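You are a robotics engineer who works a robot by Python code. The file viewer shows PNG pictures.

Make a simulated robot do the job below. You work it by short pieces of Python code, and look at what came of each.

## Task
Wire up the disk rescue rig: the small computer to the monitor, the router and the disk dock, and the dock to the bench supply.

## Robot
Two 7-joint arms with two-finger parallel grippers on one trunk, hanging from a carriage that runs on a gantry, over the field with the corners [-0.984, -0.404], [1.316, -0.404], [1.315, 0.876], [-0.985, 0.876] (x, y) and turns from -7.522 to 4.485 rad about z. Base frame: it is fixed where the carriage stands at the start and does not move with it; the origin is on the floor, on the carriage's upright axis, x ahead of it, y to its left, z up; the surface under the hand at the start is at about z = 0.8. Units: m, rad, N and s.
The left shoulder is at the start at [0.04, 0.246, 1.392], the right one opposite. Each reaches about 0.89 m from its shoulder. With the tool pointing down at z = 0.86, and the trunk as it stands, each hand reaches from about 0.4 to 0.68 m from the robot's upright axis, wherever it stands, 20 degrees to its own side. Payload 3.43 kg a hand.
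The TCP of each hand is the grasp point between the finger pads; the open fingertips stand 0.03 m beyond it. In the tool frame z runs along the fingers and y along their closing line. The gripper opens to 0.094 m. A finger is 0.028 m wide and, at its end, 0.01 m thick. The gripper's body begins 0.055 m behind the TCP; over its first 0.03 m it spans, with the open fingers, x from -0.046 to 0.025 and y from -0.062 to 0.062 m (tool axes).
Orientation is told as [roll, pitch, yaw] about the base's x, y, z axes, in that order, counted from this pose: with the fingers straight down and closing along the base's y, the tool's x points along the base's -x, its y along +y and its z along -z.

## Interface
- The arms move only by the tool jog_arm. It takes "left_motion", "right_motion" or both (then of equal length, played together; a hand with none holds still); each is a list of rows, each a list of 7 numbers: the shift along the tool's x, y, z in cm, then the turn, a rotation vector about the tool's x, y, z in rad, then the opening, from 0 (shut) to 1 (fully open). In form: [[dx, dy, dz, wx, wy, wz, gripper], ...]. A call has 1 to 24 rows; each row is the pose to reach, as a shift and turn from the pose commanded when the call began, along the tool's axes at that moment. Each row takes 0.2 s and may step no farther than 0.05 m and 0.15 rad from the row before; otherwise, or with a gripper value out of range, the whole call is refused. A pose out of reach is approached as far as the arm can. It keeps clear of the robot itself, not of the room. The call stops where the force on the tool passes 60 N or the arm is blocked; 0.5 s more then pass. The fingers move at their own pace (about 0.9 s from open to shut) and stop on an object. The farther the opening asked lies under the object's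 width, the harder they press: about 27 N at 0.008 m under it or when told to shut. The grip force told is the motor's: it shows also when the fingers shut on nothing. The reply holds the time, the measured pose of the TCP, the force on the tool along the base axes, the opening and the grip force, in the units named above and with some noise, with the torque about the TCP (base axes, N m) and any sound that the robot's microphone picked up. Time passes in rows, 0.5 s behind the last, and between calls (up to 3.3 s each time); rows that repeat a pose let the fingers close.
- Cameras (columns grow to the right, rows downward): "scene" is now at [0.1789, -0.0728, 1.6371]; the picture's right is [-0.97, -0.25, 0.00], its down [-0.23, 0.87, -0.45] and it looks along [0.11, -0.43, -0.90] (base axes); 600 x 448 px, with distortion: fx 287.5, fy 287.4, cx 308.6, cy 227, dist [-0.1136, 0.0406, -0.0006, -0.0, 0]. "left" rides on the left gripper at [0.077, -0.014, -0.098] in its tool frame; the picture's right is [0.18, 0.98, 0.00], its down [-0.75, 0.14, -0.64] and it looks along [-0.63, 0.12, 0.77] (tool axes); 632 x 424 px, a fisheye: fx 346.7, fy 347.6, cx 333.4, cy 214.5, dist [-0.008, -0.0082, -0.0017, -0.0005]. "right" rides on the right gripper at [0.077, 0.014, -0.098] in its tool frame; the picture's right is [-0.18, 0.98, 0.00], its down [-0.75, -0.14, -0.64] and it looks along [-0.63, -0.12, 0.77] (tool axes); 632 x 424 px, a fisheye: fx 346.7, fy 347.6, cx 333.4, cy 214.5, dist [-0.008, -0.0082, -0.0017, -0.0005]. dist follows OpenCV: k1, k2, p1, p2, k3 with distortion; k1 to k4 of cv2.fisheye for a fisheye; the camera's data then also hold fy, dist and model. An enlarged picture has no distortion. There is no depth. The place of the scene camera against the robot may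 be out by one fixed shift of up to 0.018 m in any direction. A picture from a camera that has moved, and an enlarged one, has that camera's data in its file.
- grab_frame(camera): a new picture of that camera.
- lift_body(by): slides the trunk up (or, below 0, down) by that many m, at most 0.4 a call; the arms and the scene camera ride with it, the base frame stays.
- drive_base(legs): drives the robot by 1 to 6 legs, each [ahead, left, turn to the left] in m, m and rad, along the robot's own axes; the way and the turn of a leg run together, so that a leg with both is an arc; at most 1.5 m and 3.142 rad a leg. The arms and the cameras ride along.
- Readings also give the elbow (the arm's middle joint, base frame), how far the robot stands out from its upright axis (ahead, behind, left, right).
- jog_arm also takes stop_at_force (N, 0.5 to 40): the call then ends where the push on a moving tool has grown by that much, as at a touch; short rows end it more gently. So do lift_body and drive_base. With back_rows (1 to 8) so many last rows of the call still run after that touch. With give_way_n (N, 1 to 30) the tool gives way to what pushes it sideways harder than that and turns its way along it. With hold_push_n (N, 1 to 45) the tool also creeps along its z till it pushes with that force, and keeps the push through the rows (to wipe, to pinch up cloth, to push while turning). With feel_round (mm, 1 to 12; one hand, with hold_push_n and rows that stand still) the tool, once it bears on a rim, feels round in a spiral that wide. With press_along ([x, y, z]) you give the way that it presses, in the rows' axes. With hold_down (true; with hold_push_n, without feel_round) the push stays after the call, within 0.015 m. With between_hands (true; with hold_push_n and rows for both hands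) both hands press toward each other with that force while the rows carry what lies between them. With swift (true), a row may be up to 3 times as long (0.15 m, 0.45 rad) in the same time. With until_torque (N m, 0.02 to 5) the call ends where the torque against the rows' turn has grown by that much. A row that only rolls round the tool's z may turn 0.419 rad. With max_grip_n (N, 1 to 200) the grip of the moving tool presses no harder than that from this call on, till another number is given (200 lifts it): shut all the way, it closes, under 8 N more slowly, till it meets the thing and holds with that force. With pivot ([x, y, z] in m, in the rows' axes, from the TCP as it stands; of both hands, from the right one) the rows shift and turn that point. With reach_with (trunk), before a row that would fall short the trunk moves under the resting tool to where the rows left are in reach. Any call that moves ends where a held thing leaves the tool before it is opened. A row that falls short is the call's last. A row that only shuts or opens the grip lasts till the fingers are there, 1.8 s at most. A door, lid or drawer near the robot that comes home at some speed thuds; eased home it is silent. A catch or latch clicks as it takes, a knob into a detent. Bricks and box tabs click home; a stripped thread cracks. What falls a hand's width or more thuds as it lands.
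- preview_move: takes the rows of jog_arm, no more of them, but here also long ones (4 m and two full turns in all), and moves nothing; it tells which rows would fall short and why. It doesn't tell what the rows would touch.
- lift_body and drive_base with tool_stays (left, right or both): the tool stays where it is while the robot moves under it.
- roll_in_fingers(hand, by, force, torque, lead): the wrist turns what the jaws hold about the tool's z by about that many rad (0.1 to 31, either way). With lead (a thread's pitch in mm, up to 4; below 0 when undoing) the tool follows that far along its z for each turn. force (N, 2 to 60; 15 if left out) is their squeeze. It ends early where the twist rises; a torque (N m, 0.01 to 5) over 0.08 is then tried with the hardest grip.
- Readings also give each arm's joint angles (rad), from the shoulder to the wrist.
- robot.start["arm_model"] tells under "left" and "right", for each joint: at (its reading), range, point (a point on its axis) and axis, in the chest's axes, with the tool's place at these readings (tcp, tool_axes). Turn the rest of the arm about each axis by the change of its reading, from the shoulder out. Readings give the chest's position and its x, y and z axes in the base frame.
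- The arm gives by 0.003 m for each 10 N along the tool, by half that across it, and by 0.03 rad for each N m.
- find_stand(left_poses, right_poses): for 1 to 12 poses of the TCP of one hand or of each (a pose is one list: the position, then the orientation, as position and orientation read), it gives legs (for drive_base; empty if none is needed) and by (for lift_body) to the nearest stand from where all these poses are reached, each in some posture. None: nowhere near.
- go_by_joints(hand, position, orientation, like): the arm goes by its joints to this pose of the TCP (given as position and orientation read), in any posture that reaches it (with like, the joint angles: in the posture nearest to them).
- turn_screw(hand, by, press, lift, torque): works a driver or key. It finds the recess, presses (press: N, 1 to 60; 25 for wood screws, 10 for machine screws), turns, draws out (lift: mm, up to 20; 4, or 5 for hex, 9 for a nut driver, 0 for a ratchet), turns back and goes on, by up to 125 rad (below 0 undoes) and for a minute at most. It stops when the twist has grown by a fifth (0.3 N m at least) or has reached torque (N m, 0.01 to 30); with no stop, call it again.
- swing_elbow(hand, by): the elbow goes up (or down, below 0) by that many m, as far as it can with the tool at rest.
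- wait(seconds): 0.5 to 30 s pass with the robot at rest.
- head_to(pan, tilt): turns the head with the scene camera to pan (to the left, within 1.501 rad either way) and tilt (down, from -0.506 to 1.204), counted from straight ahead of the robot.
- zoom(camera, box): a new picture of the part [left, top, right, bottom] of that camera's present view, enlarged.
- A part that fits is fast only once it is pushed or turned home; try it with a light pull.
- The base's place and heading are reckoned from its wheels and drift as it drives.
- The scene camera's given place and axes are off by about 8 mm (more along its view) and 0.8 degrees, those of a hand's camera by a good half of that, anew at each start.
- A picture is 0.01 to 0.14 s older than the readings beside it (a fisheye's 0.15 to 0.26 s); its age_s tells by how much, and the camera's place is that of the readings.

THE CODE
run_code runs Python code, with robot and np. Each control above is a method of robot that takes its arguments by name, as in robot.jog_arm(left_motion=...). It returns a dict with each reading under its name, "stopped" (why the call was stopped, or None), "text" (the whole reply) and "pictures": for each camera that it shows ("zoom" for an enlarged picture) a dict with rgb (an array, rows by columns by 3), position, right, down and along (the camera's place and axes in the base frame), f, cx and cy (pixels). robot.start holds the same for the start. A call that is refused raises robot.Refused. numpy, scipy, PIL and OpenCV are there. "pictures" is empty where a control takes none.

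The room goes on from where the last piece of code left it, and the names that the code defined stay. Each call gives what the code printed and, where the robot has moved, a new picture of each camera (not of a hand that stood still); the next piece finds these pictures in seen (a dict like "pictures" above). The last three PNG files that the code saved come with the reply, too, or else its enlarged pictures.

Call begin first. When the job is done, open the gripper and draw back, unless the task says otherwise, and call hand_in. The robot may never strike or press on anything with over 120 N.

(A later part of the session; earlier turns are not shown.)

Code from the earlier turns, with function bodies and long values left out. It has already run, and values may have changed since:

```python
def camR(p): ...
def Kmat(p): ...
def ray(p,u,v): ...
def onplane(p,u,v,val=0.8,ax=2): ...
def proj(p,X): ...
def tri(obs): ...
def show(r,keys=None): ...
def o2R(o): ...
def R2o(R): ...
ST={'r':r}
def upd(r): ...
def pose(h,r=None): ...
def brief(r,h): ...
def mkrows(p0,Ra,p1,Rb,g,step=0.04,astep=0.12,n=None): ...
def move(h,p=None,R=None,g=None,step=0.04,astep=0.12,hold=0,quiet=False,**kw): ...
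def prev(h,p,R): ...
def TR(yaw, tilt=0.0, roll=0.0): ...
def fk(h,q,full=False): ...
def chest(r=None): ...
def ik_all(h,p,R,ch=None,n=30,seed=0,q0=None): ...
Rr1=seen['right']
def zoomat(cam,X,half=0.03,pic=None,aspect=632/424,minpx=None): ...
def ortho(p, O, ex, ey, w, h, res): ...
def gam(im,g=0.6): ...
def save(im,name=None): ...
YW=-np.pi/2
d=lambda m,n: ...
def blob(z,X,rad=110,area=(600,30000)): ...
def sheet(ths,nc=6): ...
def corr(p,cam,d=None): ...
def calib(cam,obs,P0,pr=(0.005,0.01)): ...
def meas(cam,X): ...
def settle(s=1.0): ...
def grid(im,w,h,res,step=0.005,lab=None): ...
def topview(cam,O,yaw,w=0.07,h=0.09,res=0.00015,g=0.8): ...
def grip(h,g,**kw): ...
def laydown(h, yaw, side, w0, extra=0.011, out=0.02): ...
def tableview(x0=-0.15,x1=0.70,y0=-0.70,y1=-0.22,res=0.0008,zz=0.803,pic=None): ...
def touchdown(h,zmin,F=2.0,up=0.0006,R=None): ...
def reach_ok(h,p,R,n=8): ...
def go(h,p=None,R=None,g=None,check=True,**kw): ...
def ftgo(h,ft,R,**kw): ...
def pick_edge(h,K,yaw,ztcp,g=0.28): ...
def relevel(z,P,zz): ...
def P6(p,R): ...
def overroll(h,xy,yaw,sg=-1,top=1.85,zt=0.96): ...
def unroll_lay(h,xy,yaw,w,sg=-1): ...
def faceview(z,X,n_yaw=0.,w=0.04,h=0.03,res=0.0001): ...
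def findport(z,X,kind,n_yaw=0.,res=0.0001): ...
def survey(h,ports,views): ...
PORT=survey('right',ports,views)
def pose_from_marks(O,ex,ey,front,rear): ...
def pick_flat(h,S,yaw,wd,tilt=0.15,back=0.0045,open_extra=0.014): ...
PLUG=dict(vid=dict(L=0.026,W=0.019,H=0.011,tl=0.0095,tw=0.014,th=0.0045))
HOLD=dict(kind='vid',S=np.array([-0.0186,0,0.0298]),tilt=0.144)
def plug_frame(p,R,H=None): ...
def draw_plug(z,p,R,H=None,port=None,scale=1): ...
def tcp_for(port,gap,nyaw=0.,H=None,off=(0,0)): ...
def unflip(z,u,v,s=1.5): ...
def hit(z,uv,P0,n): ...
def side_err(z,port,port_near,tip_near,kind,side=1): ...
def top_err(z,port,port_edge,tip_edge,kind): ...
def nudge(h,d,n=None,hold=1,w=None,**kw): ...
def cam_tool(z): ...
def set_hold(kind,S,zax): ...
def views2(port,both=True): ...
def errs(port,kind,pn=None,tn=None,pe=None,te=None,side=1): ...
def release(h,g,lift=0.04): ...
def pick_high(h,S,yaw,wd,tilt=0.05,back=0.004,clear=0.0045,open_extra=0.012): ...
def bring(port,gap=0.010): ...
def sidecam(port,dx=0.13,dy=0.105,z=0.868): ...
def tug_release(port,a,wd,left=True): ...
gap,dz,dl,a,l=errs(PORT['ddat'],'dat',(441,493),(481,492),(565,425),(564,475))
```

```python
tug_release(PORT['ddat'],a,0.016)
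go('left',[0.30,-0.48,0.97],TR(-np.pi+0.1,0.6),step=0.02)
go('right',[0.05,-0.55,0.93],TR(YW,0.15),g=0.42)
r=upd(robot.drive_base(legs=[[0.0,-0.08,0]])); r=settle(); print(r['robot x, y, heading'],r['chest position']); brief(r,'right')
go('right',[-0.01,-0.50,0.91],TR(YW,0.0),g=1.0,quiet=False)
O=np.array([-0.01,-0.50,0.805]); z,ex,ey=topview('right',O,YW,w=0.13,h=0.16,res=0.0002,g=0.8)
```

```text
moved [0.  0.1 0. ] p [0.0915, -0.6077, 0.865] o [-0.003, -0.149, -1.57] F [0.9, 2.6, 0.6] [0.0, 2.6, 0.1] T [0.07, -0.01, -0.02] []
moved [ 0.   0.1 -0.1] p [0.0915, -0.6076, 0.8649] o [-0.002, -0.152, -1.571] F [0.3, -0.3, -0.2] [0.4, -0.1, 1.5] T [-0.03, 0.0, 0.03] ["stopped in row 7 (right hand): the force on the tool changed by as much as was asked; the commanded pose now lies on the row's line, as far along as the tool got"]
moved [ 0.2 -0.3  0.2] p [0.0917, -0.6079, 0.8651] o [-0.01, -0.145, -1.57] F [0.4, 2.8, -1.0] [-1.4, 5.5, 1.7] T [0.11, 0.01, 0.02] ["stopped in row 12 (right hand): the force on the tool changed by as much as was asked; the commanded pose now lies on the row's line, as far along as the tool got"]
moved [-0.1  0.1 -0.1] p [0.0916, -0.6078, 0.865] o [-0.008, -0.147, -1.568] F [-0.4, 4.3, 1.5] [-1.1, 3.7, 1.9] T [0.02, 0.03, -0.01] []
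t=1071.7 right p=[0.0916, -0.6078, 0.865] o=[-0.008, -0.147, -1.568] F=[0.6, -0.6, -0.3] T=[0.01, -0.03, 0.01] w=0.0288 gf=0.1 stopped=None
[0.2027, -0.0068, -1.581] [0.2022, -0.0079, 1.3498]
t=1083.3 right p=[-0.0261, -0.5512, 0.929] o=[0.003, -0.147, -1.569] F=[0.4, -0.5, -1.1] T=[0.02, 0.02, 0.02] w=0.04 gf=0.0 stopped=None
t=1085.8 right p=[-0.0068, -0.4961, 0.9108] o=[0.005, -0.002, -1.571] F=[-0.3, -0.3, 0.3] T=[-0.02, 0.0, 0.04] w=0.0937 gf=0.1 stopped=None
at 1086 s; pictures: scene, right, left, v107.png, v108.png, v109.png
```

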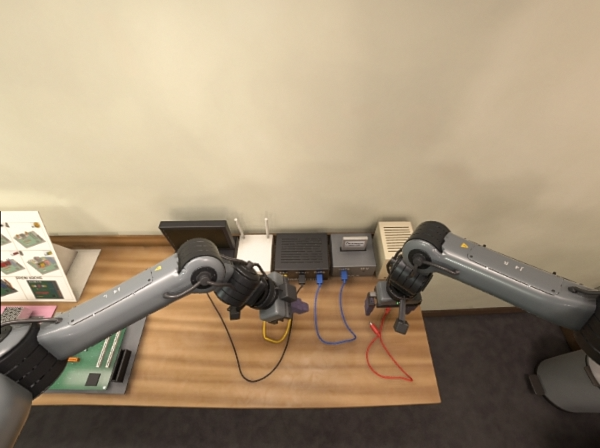

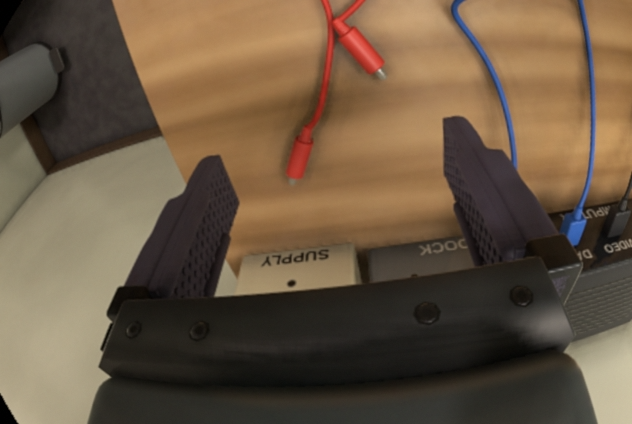

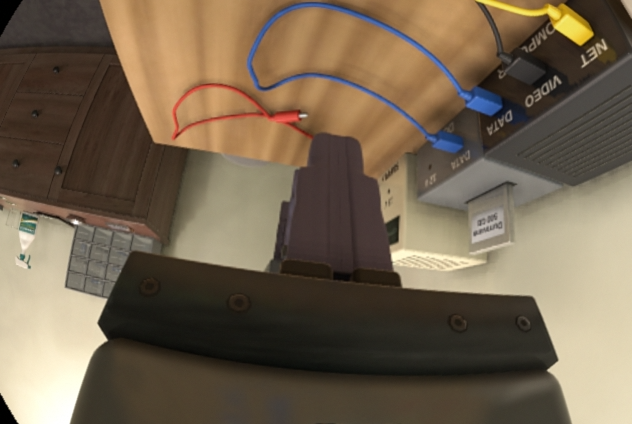

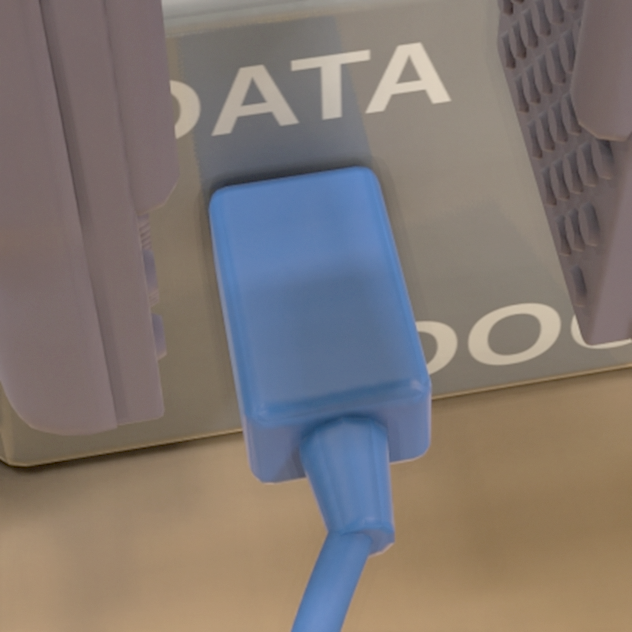

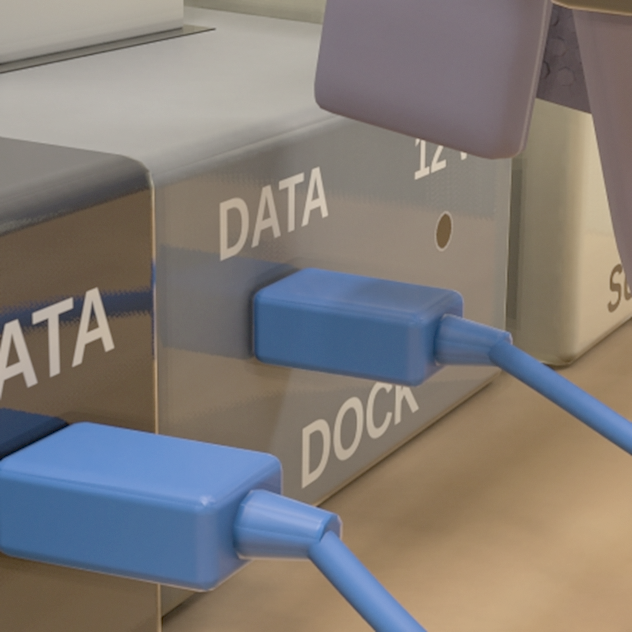

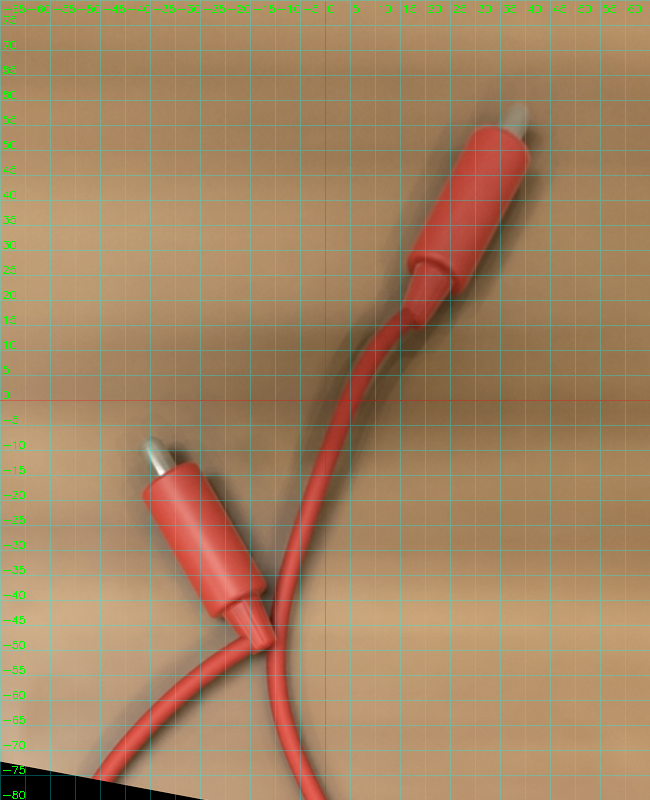

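```python
z0=corr(Rr1,'right')
print(onplane(z0,445,149,val=-0.6233,ax=1),onplane(z0,356,161,val=-0.6233,ax=1))
go('right',[-0.06,-0.50,0.97],TR(YW,0.6))
z=corr(zoomat('right',[-0.063,-0.6233,0.89],half=0.08),'right')
save(grid(ortho(z,[-0.063,-0.6233,0.88],[-1,0,0],[0,0,1],0.14,0.16,0.0002),0.14,0.16,0.0002,step=0.01))
```

```text
[-0.0224 -0.6233  0.9278] [-0.1177 -0.6233  0.9272]
at 1088 s; pictures: scene, right, v110.png
```

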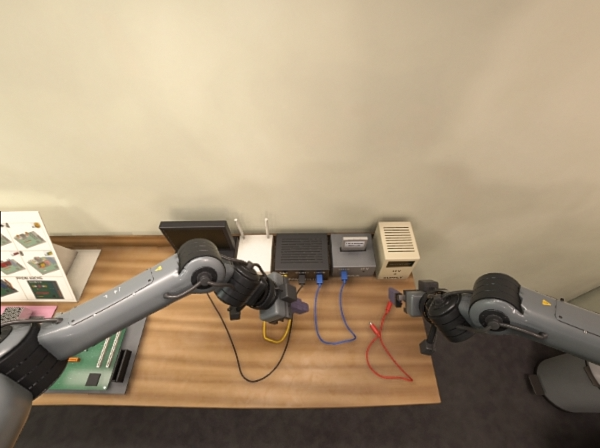

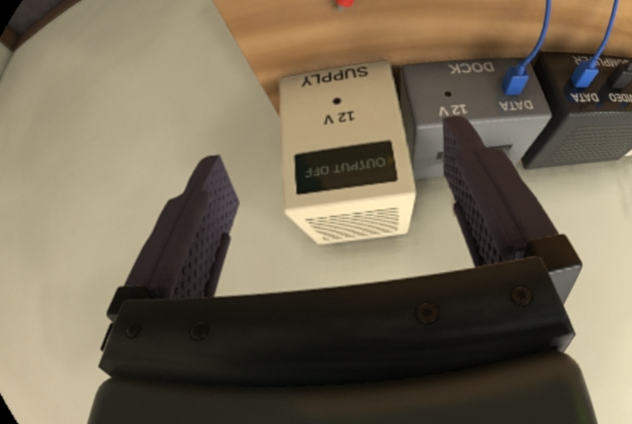

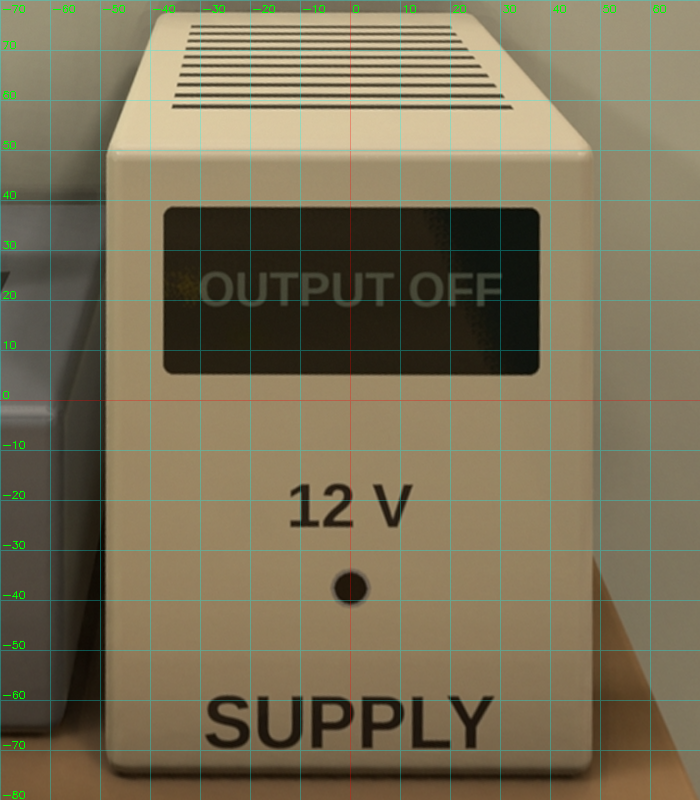

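```python
yw=YW-0.47
go('right',[-0.03,-0.52,0.92],TR(yw,0.28),g=0.4)
go('right',[-0.030,-0.520,0.87],TR(yw,0.28),quiet=False)
O=np.array([-0.0385,-0.538,0.8058]); z,ex,ey=topview('right',O,yw,w=0.06,h=0.07,res=0.0001,g=0.8)
print(z['position']-O,(z['position']-O)@ex,(z['position']-O)@ey)
```

```text
t=1094.1 right p=[-0.0292, -0.5197, 0.8703] o=[-0.005, -0.286, -2.043] F=[-0.9, 0.2, -0.1] T=[-0.03, 0.03, -0.03] w=0.0375 gf=0.1 stopped=None
[0.0685 0.0994 0.1355] -0.016111019347201 -0.11963844754124443
at 1094 s; pictures: scene, right, v111.png
```

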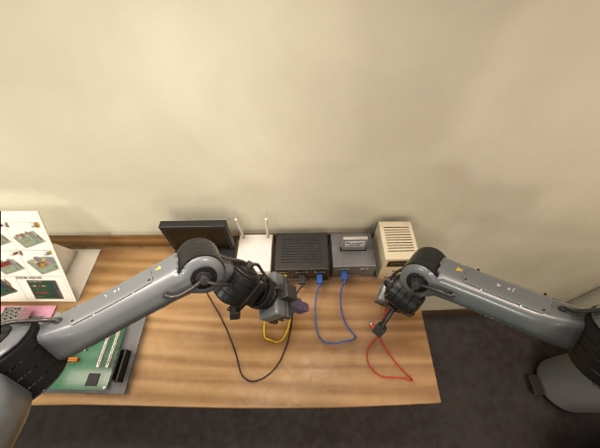

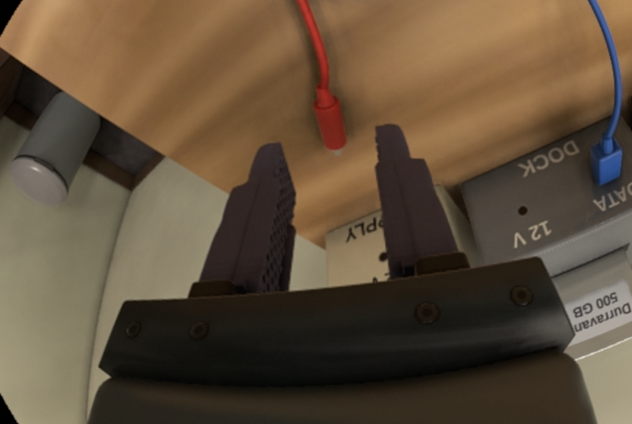

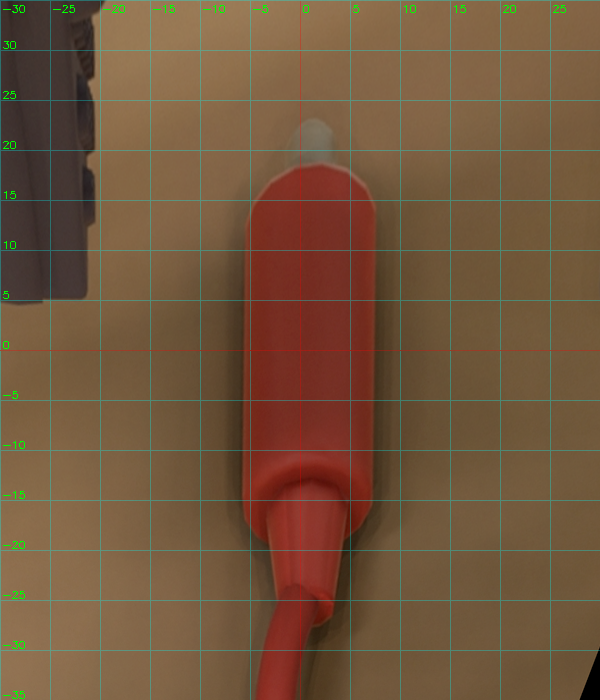

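```python
PLUG['pow']=dict(L=0.028,W=0.013,H=0.0001,tl=0.0095,tw=0.0055,th=0.0001)
A,yw=pose_from_marks(O,ex,ey,(0.9,11.9),(0.65,-16.2)); print(A,yw)
r=pick_flat('right',A,yw,0.013,tilt=0.3,back=0.0036)
set_hold('pow',A,0.8065); HOLD['S'][1]=-0.0005
bring(PORT['s12'],gap=0.012)
sidecam(PORT['s12'],dx=0.135,dy=0.105,z=0.885)
V=views2(PORT['s12'])
```

```text
[-0.0447 -0.5482  0.8058] -2.0496928892230084
t=1098.2 right p=[-0.0302, -0.5262, 0.8447] o=[0.006, -0.302, -2.045] F=[-0.4, -0.2, 0.1] T=[0.01, -0.02, 0.01] w=0.0265 gf=0.0 stopped=None
err [-0.0024  0.0013  0.0016]
t=1099.7 right p=[-0.0334, -0.5246, 0.8474] o=[-0.006, -0.298, -2.051] F=[0.1, 0.1, 0.4] T=[0.0, -0.03, -0.01] w=0.0265 gf=0.1 stopped=None
touch True 0.8343 t=1105.0 right p=[-0.033, -0.5236, 0.8334] o=[-0.006, -0.298, -2.051] F=[-0.6, 0.5, 0.6] T=[0.01, 0.0, 0.01] w=0.0265 gf=0.1 stopped=None
T [-0.0326 -0.5249  0.8333]
t=1106.8 right p=[-0.033, -0.5236, 0.8334] o=[-0.006, -0.298, -2.051] F=[-0.4, -0.5, 0.0] T=[-0.01, 0.04, -0.01] w=0.0116 gf=27.4 stopped=None
shoulder in tool [-0.0171 -0.0006  0.0344] [-0.0181  0.0012  0.0337]
{'kind': 'pow', 'S': array([-0.0171,  0.    ,  0.0344]), 'tilt': 0.2979999999999998}
t=1113.9 right p=[-0.0637, -0.5762, 0.8677] o=[0.001, -0.3, -1.567] F=[0.3, 0.6, -0.4] T=[-0.02, 0.0, -0.01] w=0.0115 gf=27.1 stopped=None
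[-0.0627 -0.5754  0.8685]
t=1119.1 left p=[0.0725, -0.5182, 0.8866] o=[0.005, -0.607, -3.123] F=[0.4, -0.3, -0.2] T=[-0.03, 0.0, 0.0] w=0.0001 gf=10.6 stopped=None
[0.4438, -0.3415, 1.1747]
at 1119 s; pictures: scene, right, left, v112.png, v113.png, v114.png
```

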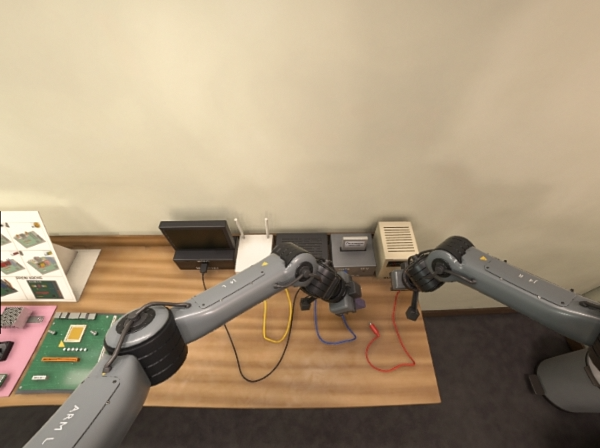

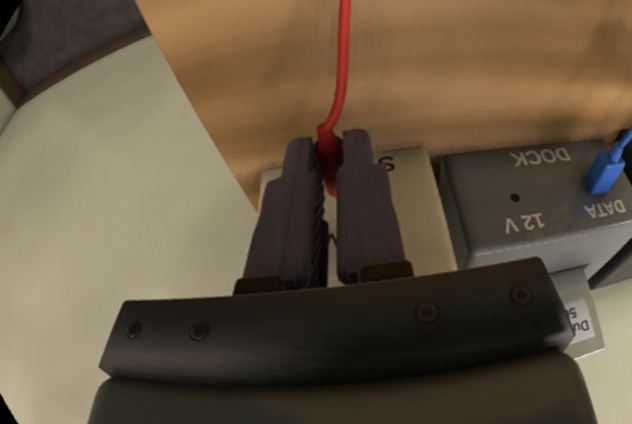

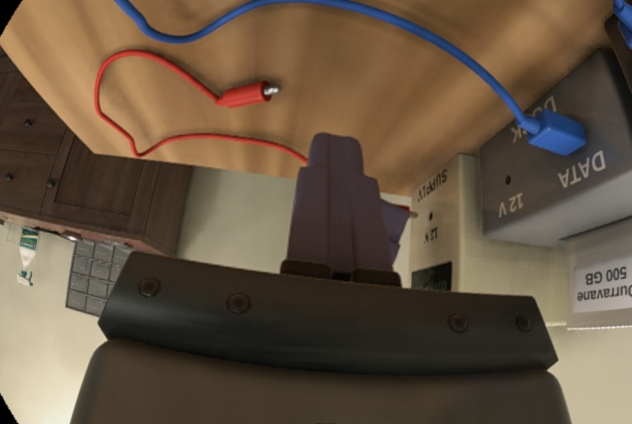

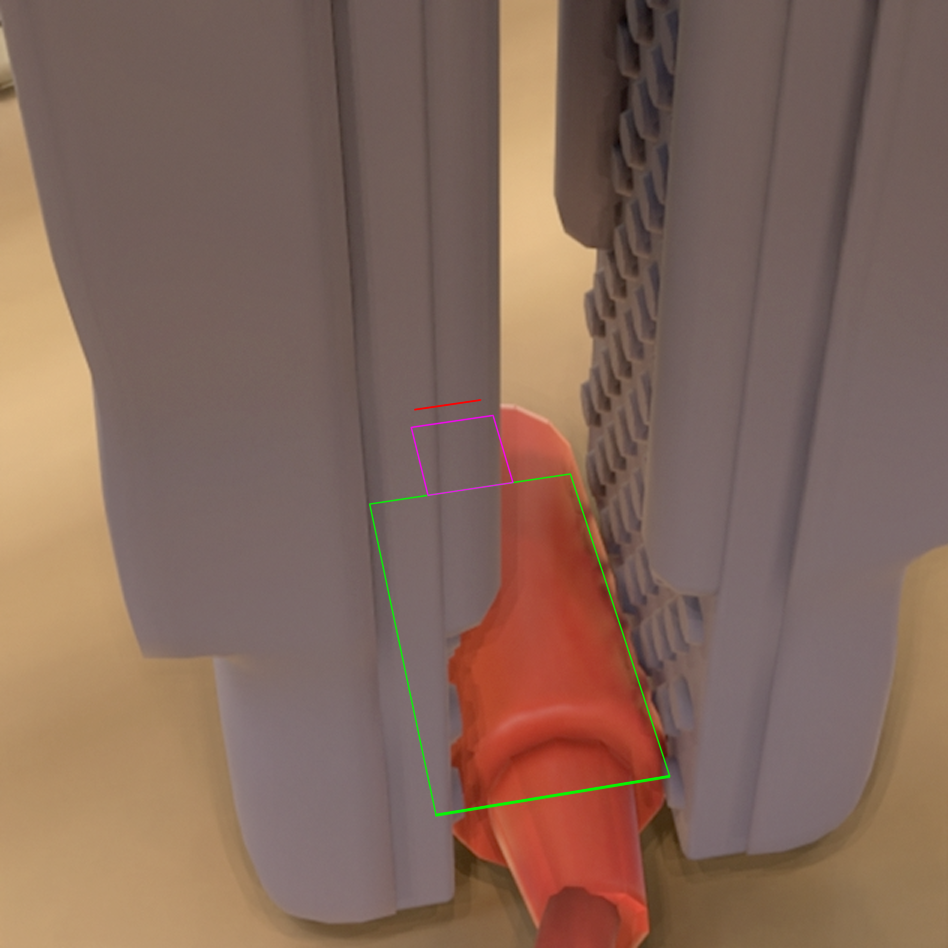

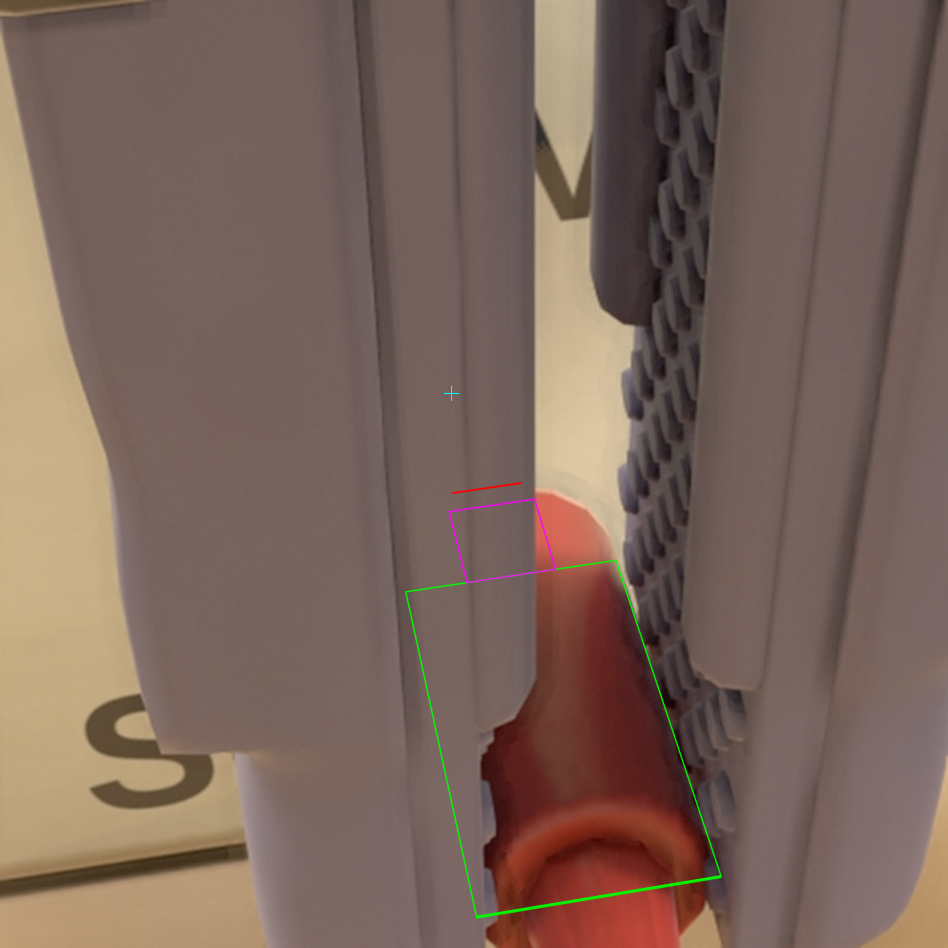

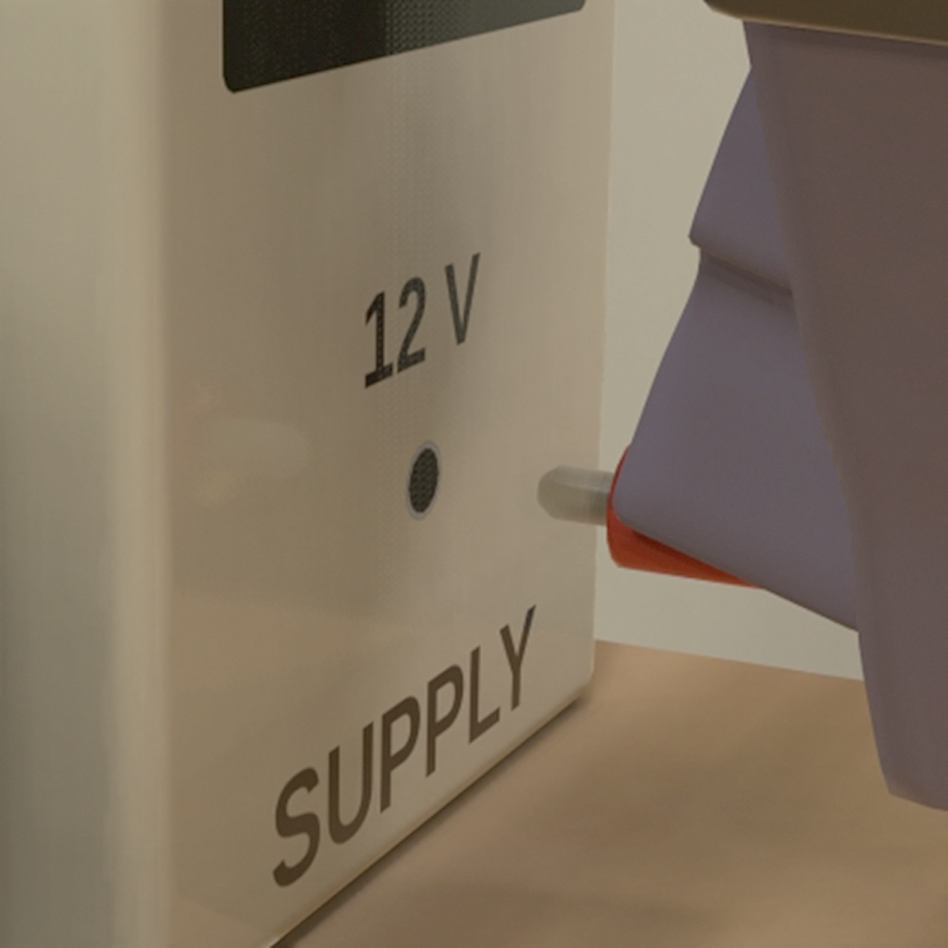

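```python
VOFF={'s12':np.array([-0.0094,0,0.0122])}
def errs_round(name,pc,tc,vb):
    port=PORT[name]; p,R=ST['tool']; S,a,l,u=plug_frame(p,R); Mt=S+a*PLUG['pow']['tl']
    Ar=hit(V['right'],vb,port,a)-VOFF[name]; dl=(Mt-Ar)@l
    print('top: by model gap %.1f above %.1f left %.2f'%((Ar-Mt)@a*1000,(Mt-Ar)[2]*1000,dl*1000))
    z=V['left']; A=hit(z,pc,port,l); B=hit(z,tc,port+l*dl,l); gap=(A-B)@a; dz=(B-A)[2]
    print('side: gap %.1f above %.1f'%(gap*1000,dz*1000)); return gap,dz,dl,a,l
gap,dz,dl,a,l=errs_round('s12',(423,480),(541,491),(574,219))
nudge('right',a*(gap-0.0035)-l*dl*0.8-np.array([0,0,dz-0.0002]))
V=views2(PORT['s12'])
```

```text
top: by model gap 9.8 above -0.9 left -1.23
side: gap 11.5 above 0.2
moved [ 0.5 -7.1  0.5] p [-0.0632, -0.5833, 0.8681] o [0.001, -0.3, -1.567] F [-0.4, 0.6, -0.5] [0.0, 0.3, 0.2] T [0.0, 0.02, 0.02] []
at 1122 s; pictures: scene, right, v115.png, v116.png
```

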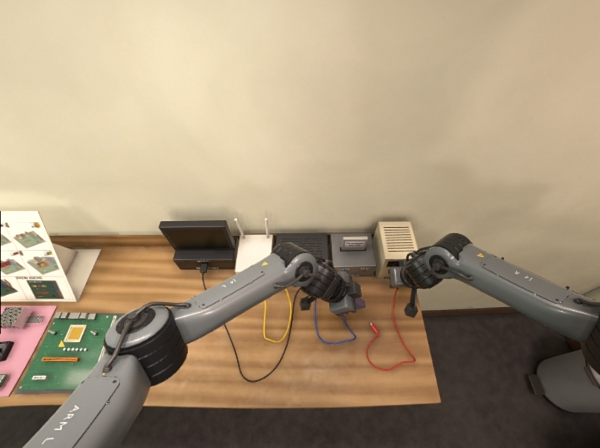

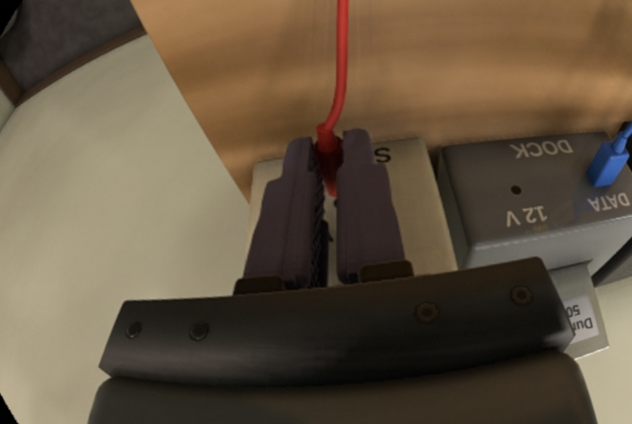

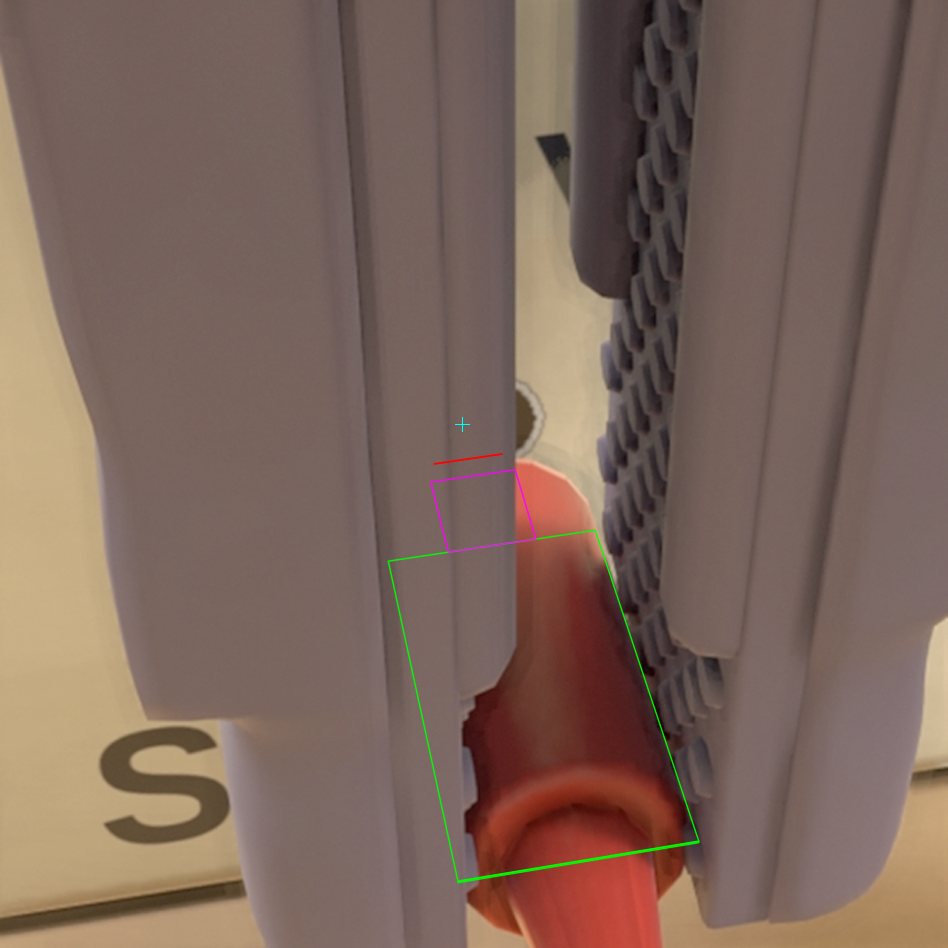

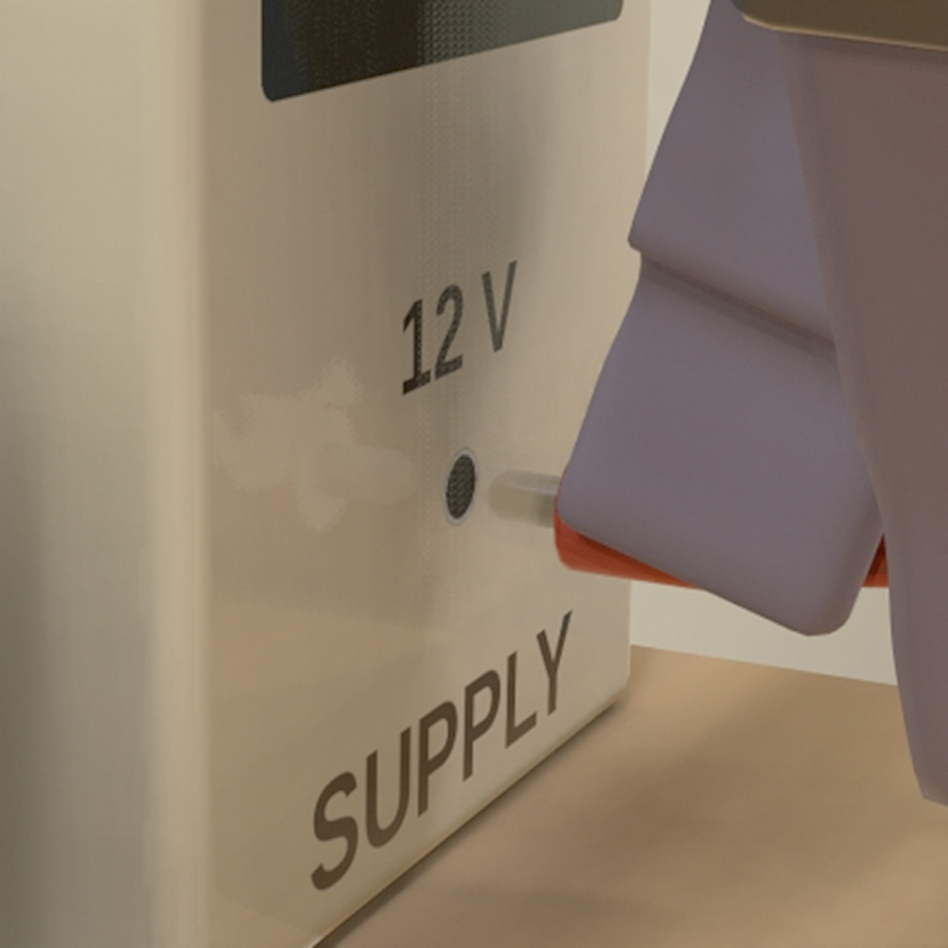

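```python
VOFF['s12']=np.array([-0.0032,0,0])
gap,dz,dl,a,l=errs_round('s12',(461,486),(491,493),(535,417))
nudge('right',a*(gap-0.0025)-l*dl*0.75-np.array([0,0,(dz-0.0002)*0.8]),n=4)
nudge('right',a*0.007,n=14,stop_at_force=4)
V=views2(PORT['s12'])
```

```text
top: by model gap 3.0 above -0.4 left 1.80
side: gap 3.9 above 0.3
moved [-0.4 -3.  -0.3] p [-0.0636, -0.5863, 0.8678] o [0.001, -0.3, -1.567] F [0.3, -0.3, -0.6] [0.0, -0.9, -0.4] T [0.04, -0.04, 0.01] []
moved [-0.3 -1.9 -1.8] p [-0.0639, -0.5882, 0.866] o [0.002, -0.291, -1.566] F [0.1, -0.2, 0.2] [0.0, -1.0, -0.3] T [0.02, -0.01, -0.01] ["stopped in row 9 (right hand): the force on the tool changed by as much as was asked; the commanded pose now lies on the row's line, as far along as the tool got"]
at 1127 s; pictures: scene, right, v117.png, v118.png
```

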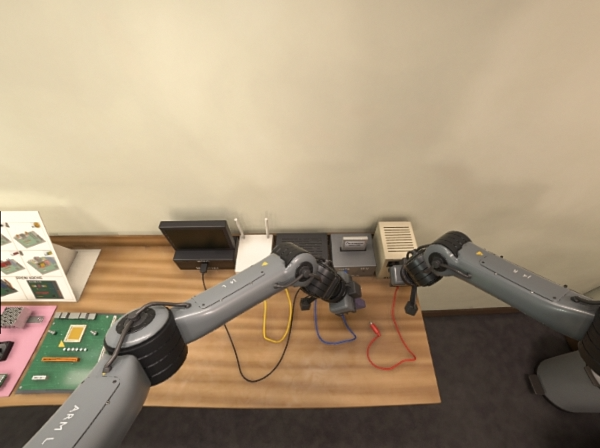

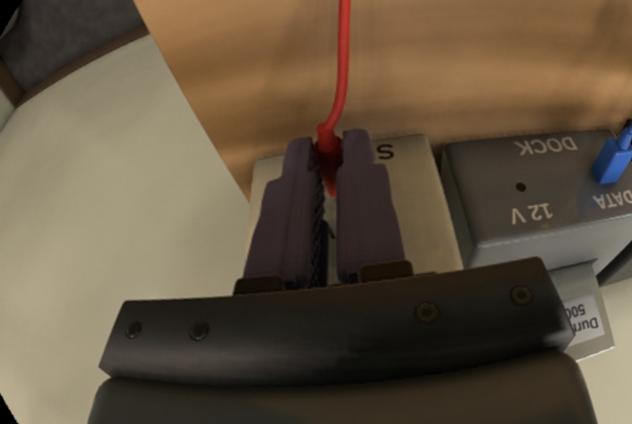

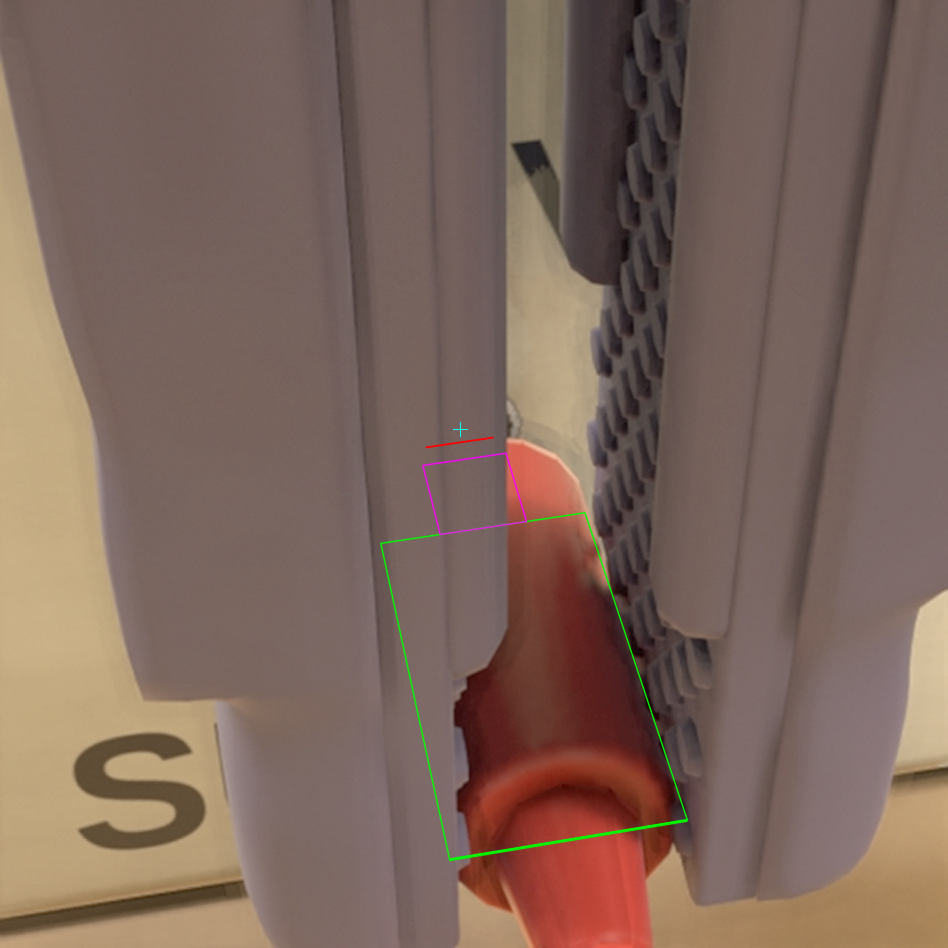

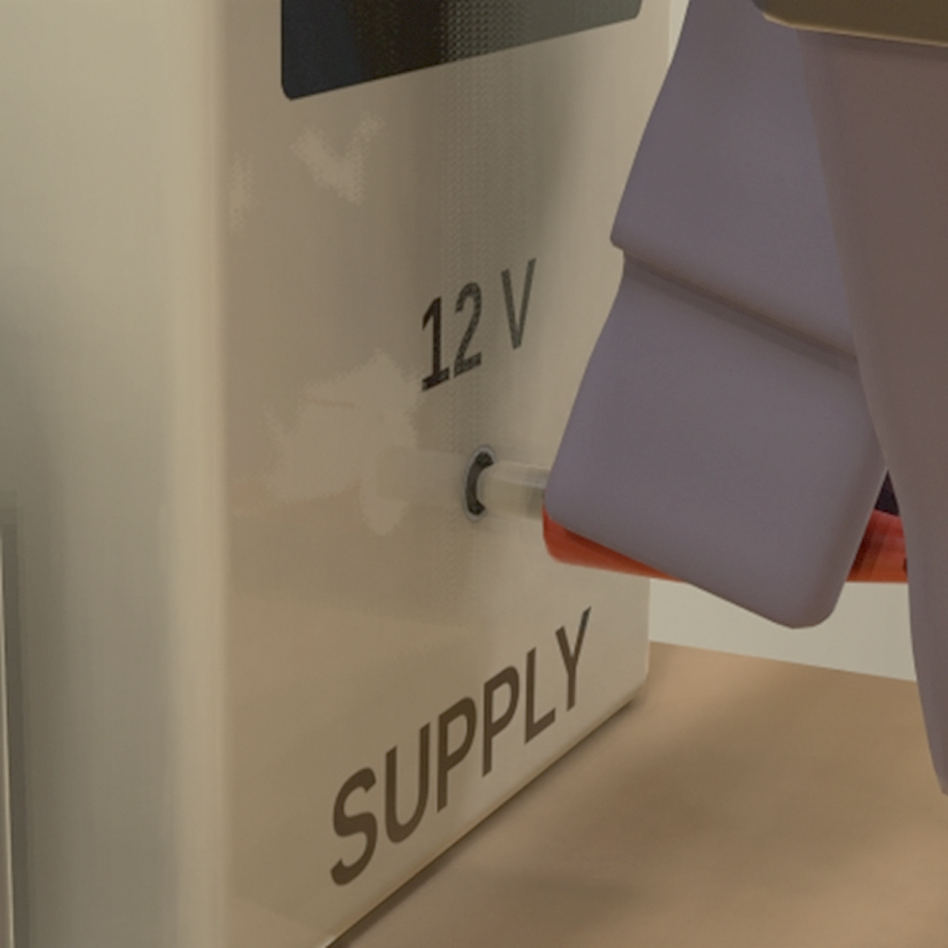

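```python
pL,RL=pose('left')
go('left',pL+[0.03,-0.045,0.065],TR(-np.pi+0.02,0.7),step=0.012,quiet=False)
z=zoomat('left',[-0.063,-0.6233,0.93],half=0.05); save(gam(z['rgb'],0.6)[::-1,::-1])
```

```text
t=1130.3 left p=[0.1013, -0.5647, 0.9511] o=[0.001, -0.702, -3.119] F=[-0.1, -0.1, -0.7] T=[0.01, 0.0, 0.03] w=0.0001 gf=10.9 stopped=None
at 1130 s; pictures: scene, left, v119.png
```

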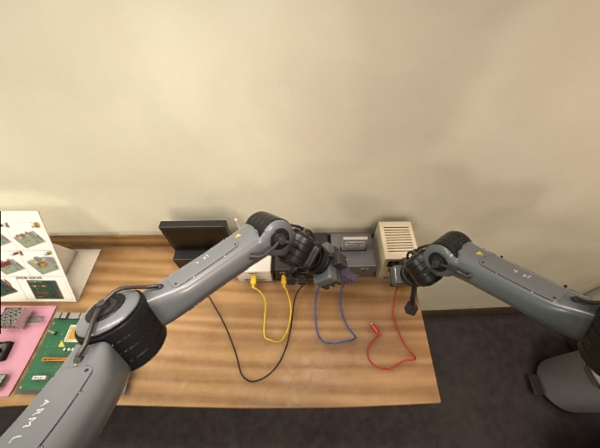

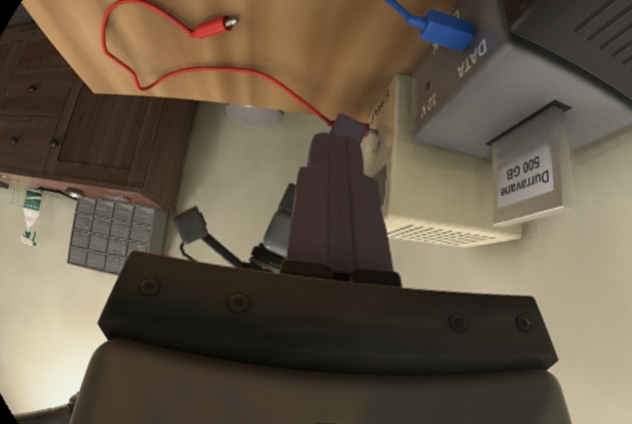

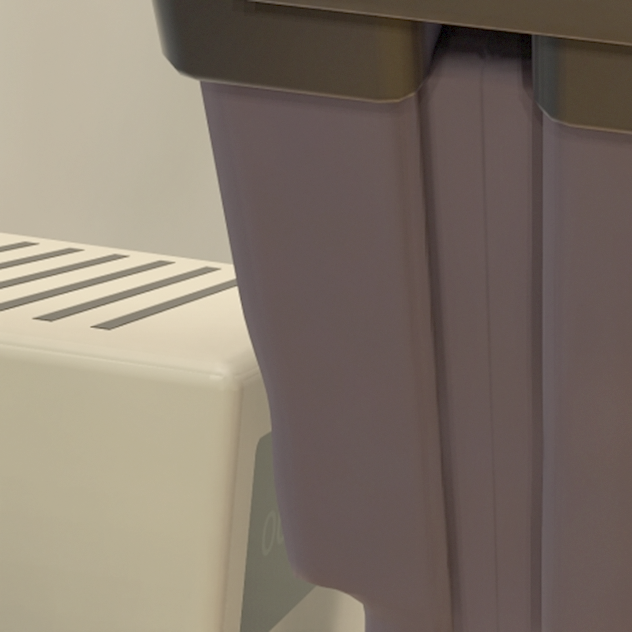

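```python
import inspect
print(pose('right'), pose('left'))
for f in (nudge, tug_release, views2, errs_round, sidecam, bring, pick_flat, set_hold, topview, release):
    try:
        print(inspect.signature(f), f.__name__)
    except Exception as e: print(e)
r=robot.grab_frame(camera='right'); l_=robot.grab_frame(camera='left')
from PIL import Image
Image.fromarray(r['pictures']['right']['rgb']).save('a.png')
Image.fromarray(l_['pictures']['left']['rgb']).save('b.png')
print(r['text'])
```

```text
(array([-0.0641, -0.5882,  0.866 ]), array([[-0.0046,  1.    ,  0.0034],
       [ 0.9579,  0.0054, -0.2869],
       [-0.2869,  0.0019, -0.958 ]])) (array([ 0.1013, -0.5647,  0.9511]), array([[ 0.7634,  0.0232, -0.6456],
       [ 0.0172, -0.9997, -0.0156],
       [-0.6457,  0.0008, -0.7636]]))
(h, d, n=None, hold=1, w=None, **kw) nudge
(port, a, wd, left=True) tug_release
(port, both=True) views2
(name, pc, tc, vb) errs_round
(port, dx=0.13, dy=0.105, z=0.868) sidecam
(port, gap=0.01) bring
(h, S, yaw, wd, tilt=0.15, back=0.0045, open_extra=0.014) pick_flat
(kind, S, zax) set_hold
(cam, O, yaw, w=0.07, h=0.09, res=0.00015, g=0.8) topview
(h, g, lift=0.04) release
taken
at 1130 s; pictures: a.png, b.png
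```

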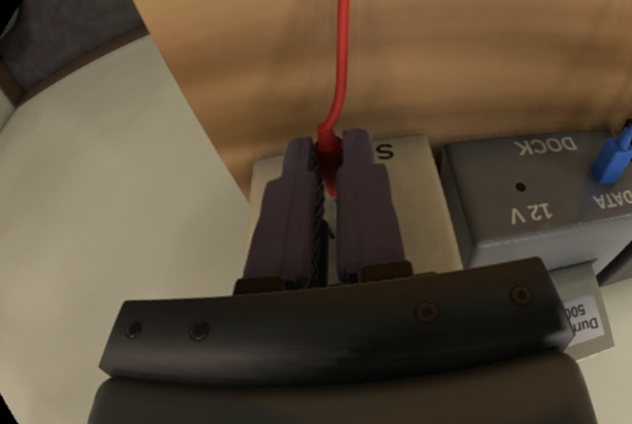

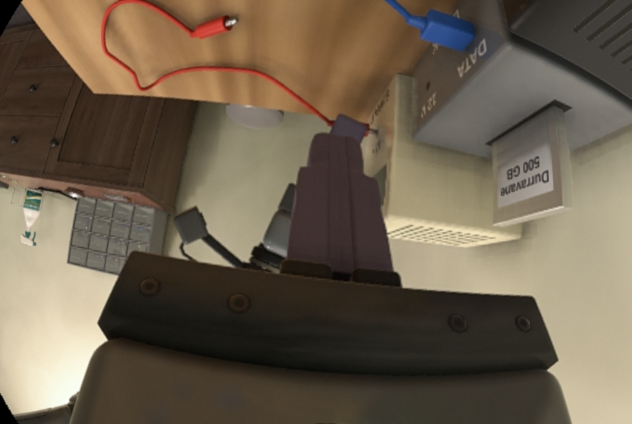

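```python
grip('left',1.0)
settle(0.5)
l_=robot.grab_frame(camera='left')
Image.fromarray(l_['pictures']['left']['rgb']).save('b.png')
z=robot.zoom(camera='left',box=[250,90,450,290])
Image.fromarray(z['pictures']['zoom']['rgb']).save('c.png')
```

```text
t=1132.2 left p=[0.1017, -0.5642, 0.9511] o=[0.001, -0.702, -3.119] F=[1.0, 0.0, 0.3] T=[-0.02, 0.01, 0.02] w=0.0939 gf=0.1 stopped=None
at 1133 s; pictures: scene, left, b.png, c.png
```

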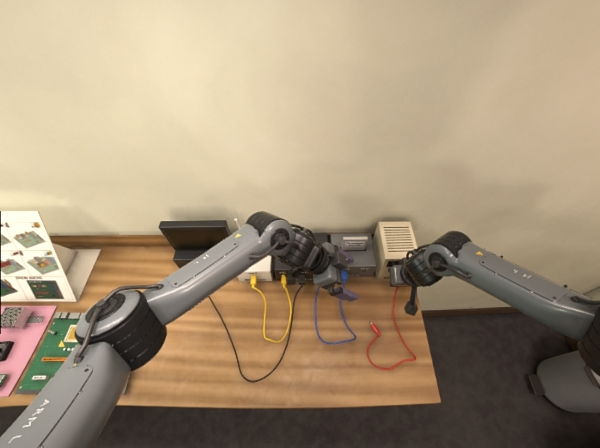

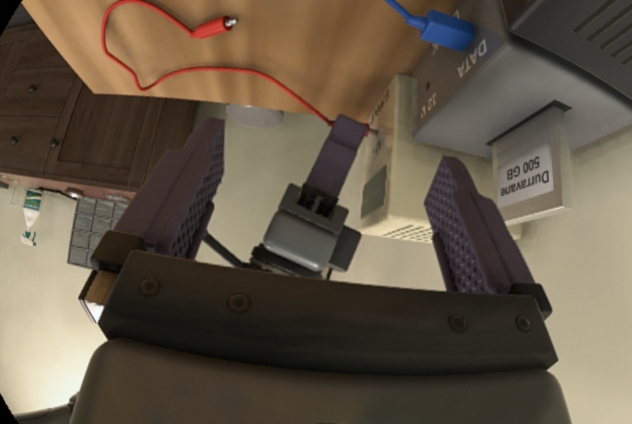

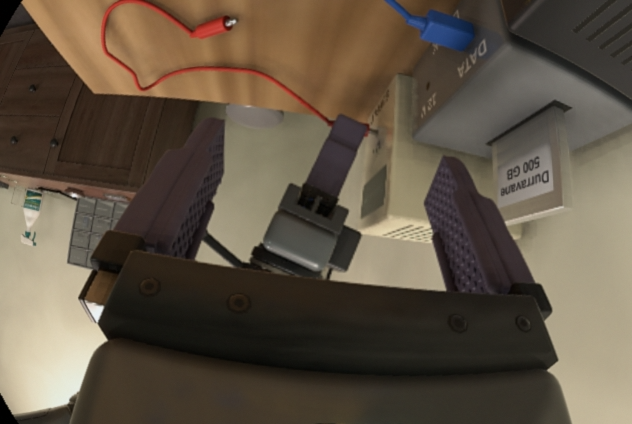

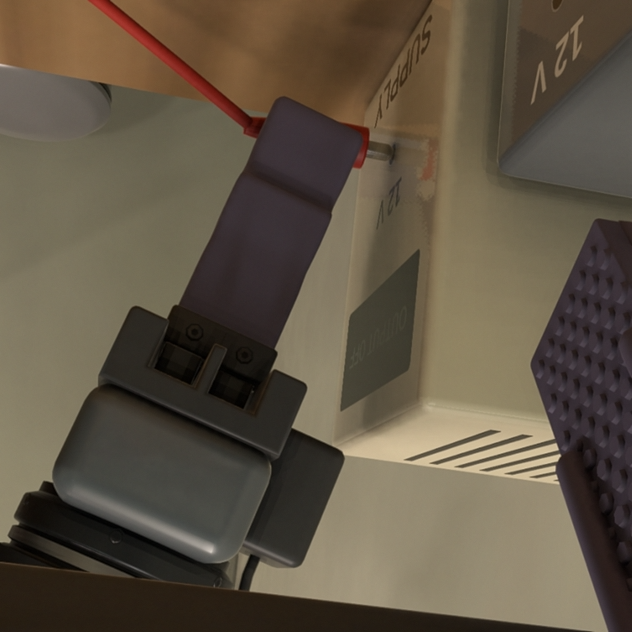

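```python
r=nudge('right',a*0.007+np.array([0,0,0.0002]),n=14,stop_at_force=6)
settle(0.6)
z=robot.zoom(camera='left',box=[310,90,420,200])
Image.fromarray(z['pictures']['zoom']['rgb'][::-1,::-1]).save('c.png')
```

```text
moved [-0.5 -3.5  0.5] p [-0.0646, -0.5917, 0.8665] o [-0.001, -0.287, -1.568] F [0.2, 1.9, 0.3] [-1.2, 1.3, -2.7] T [0.1, 0.02, -0.07] ["stopped in row 12 (right hand): the force on the tool changed by as much as was asked; the commanded pose now lies on the row's line, as far along as the tool got"]
at 1137 s; pictures: scene, right, c.png
```

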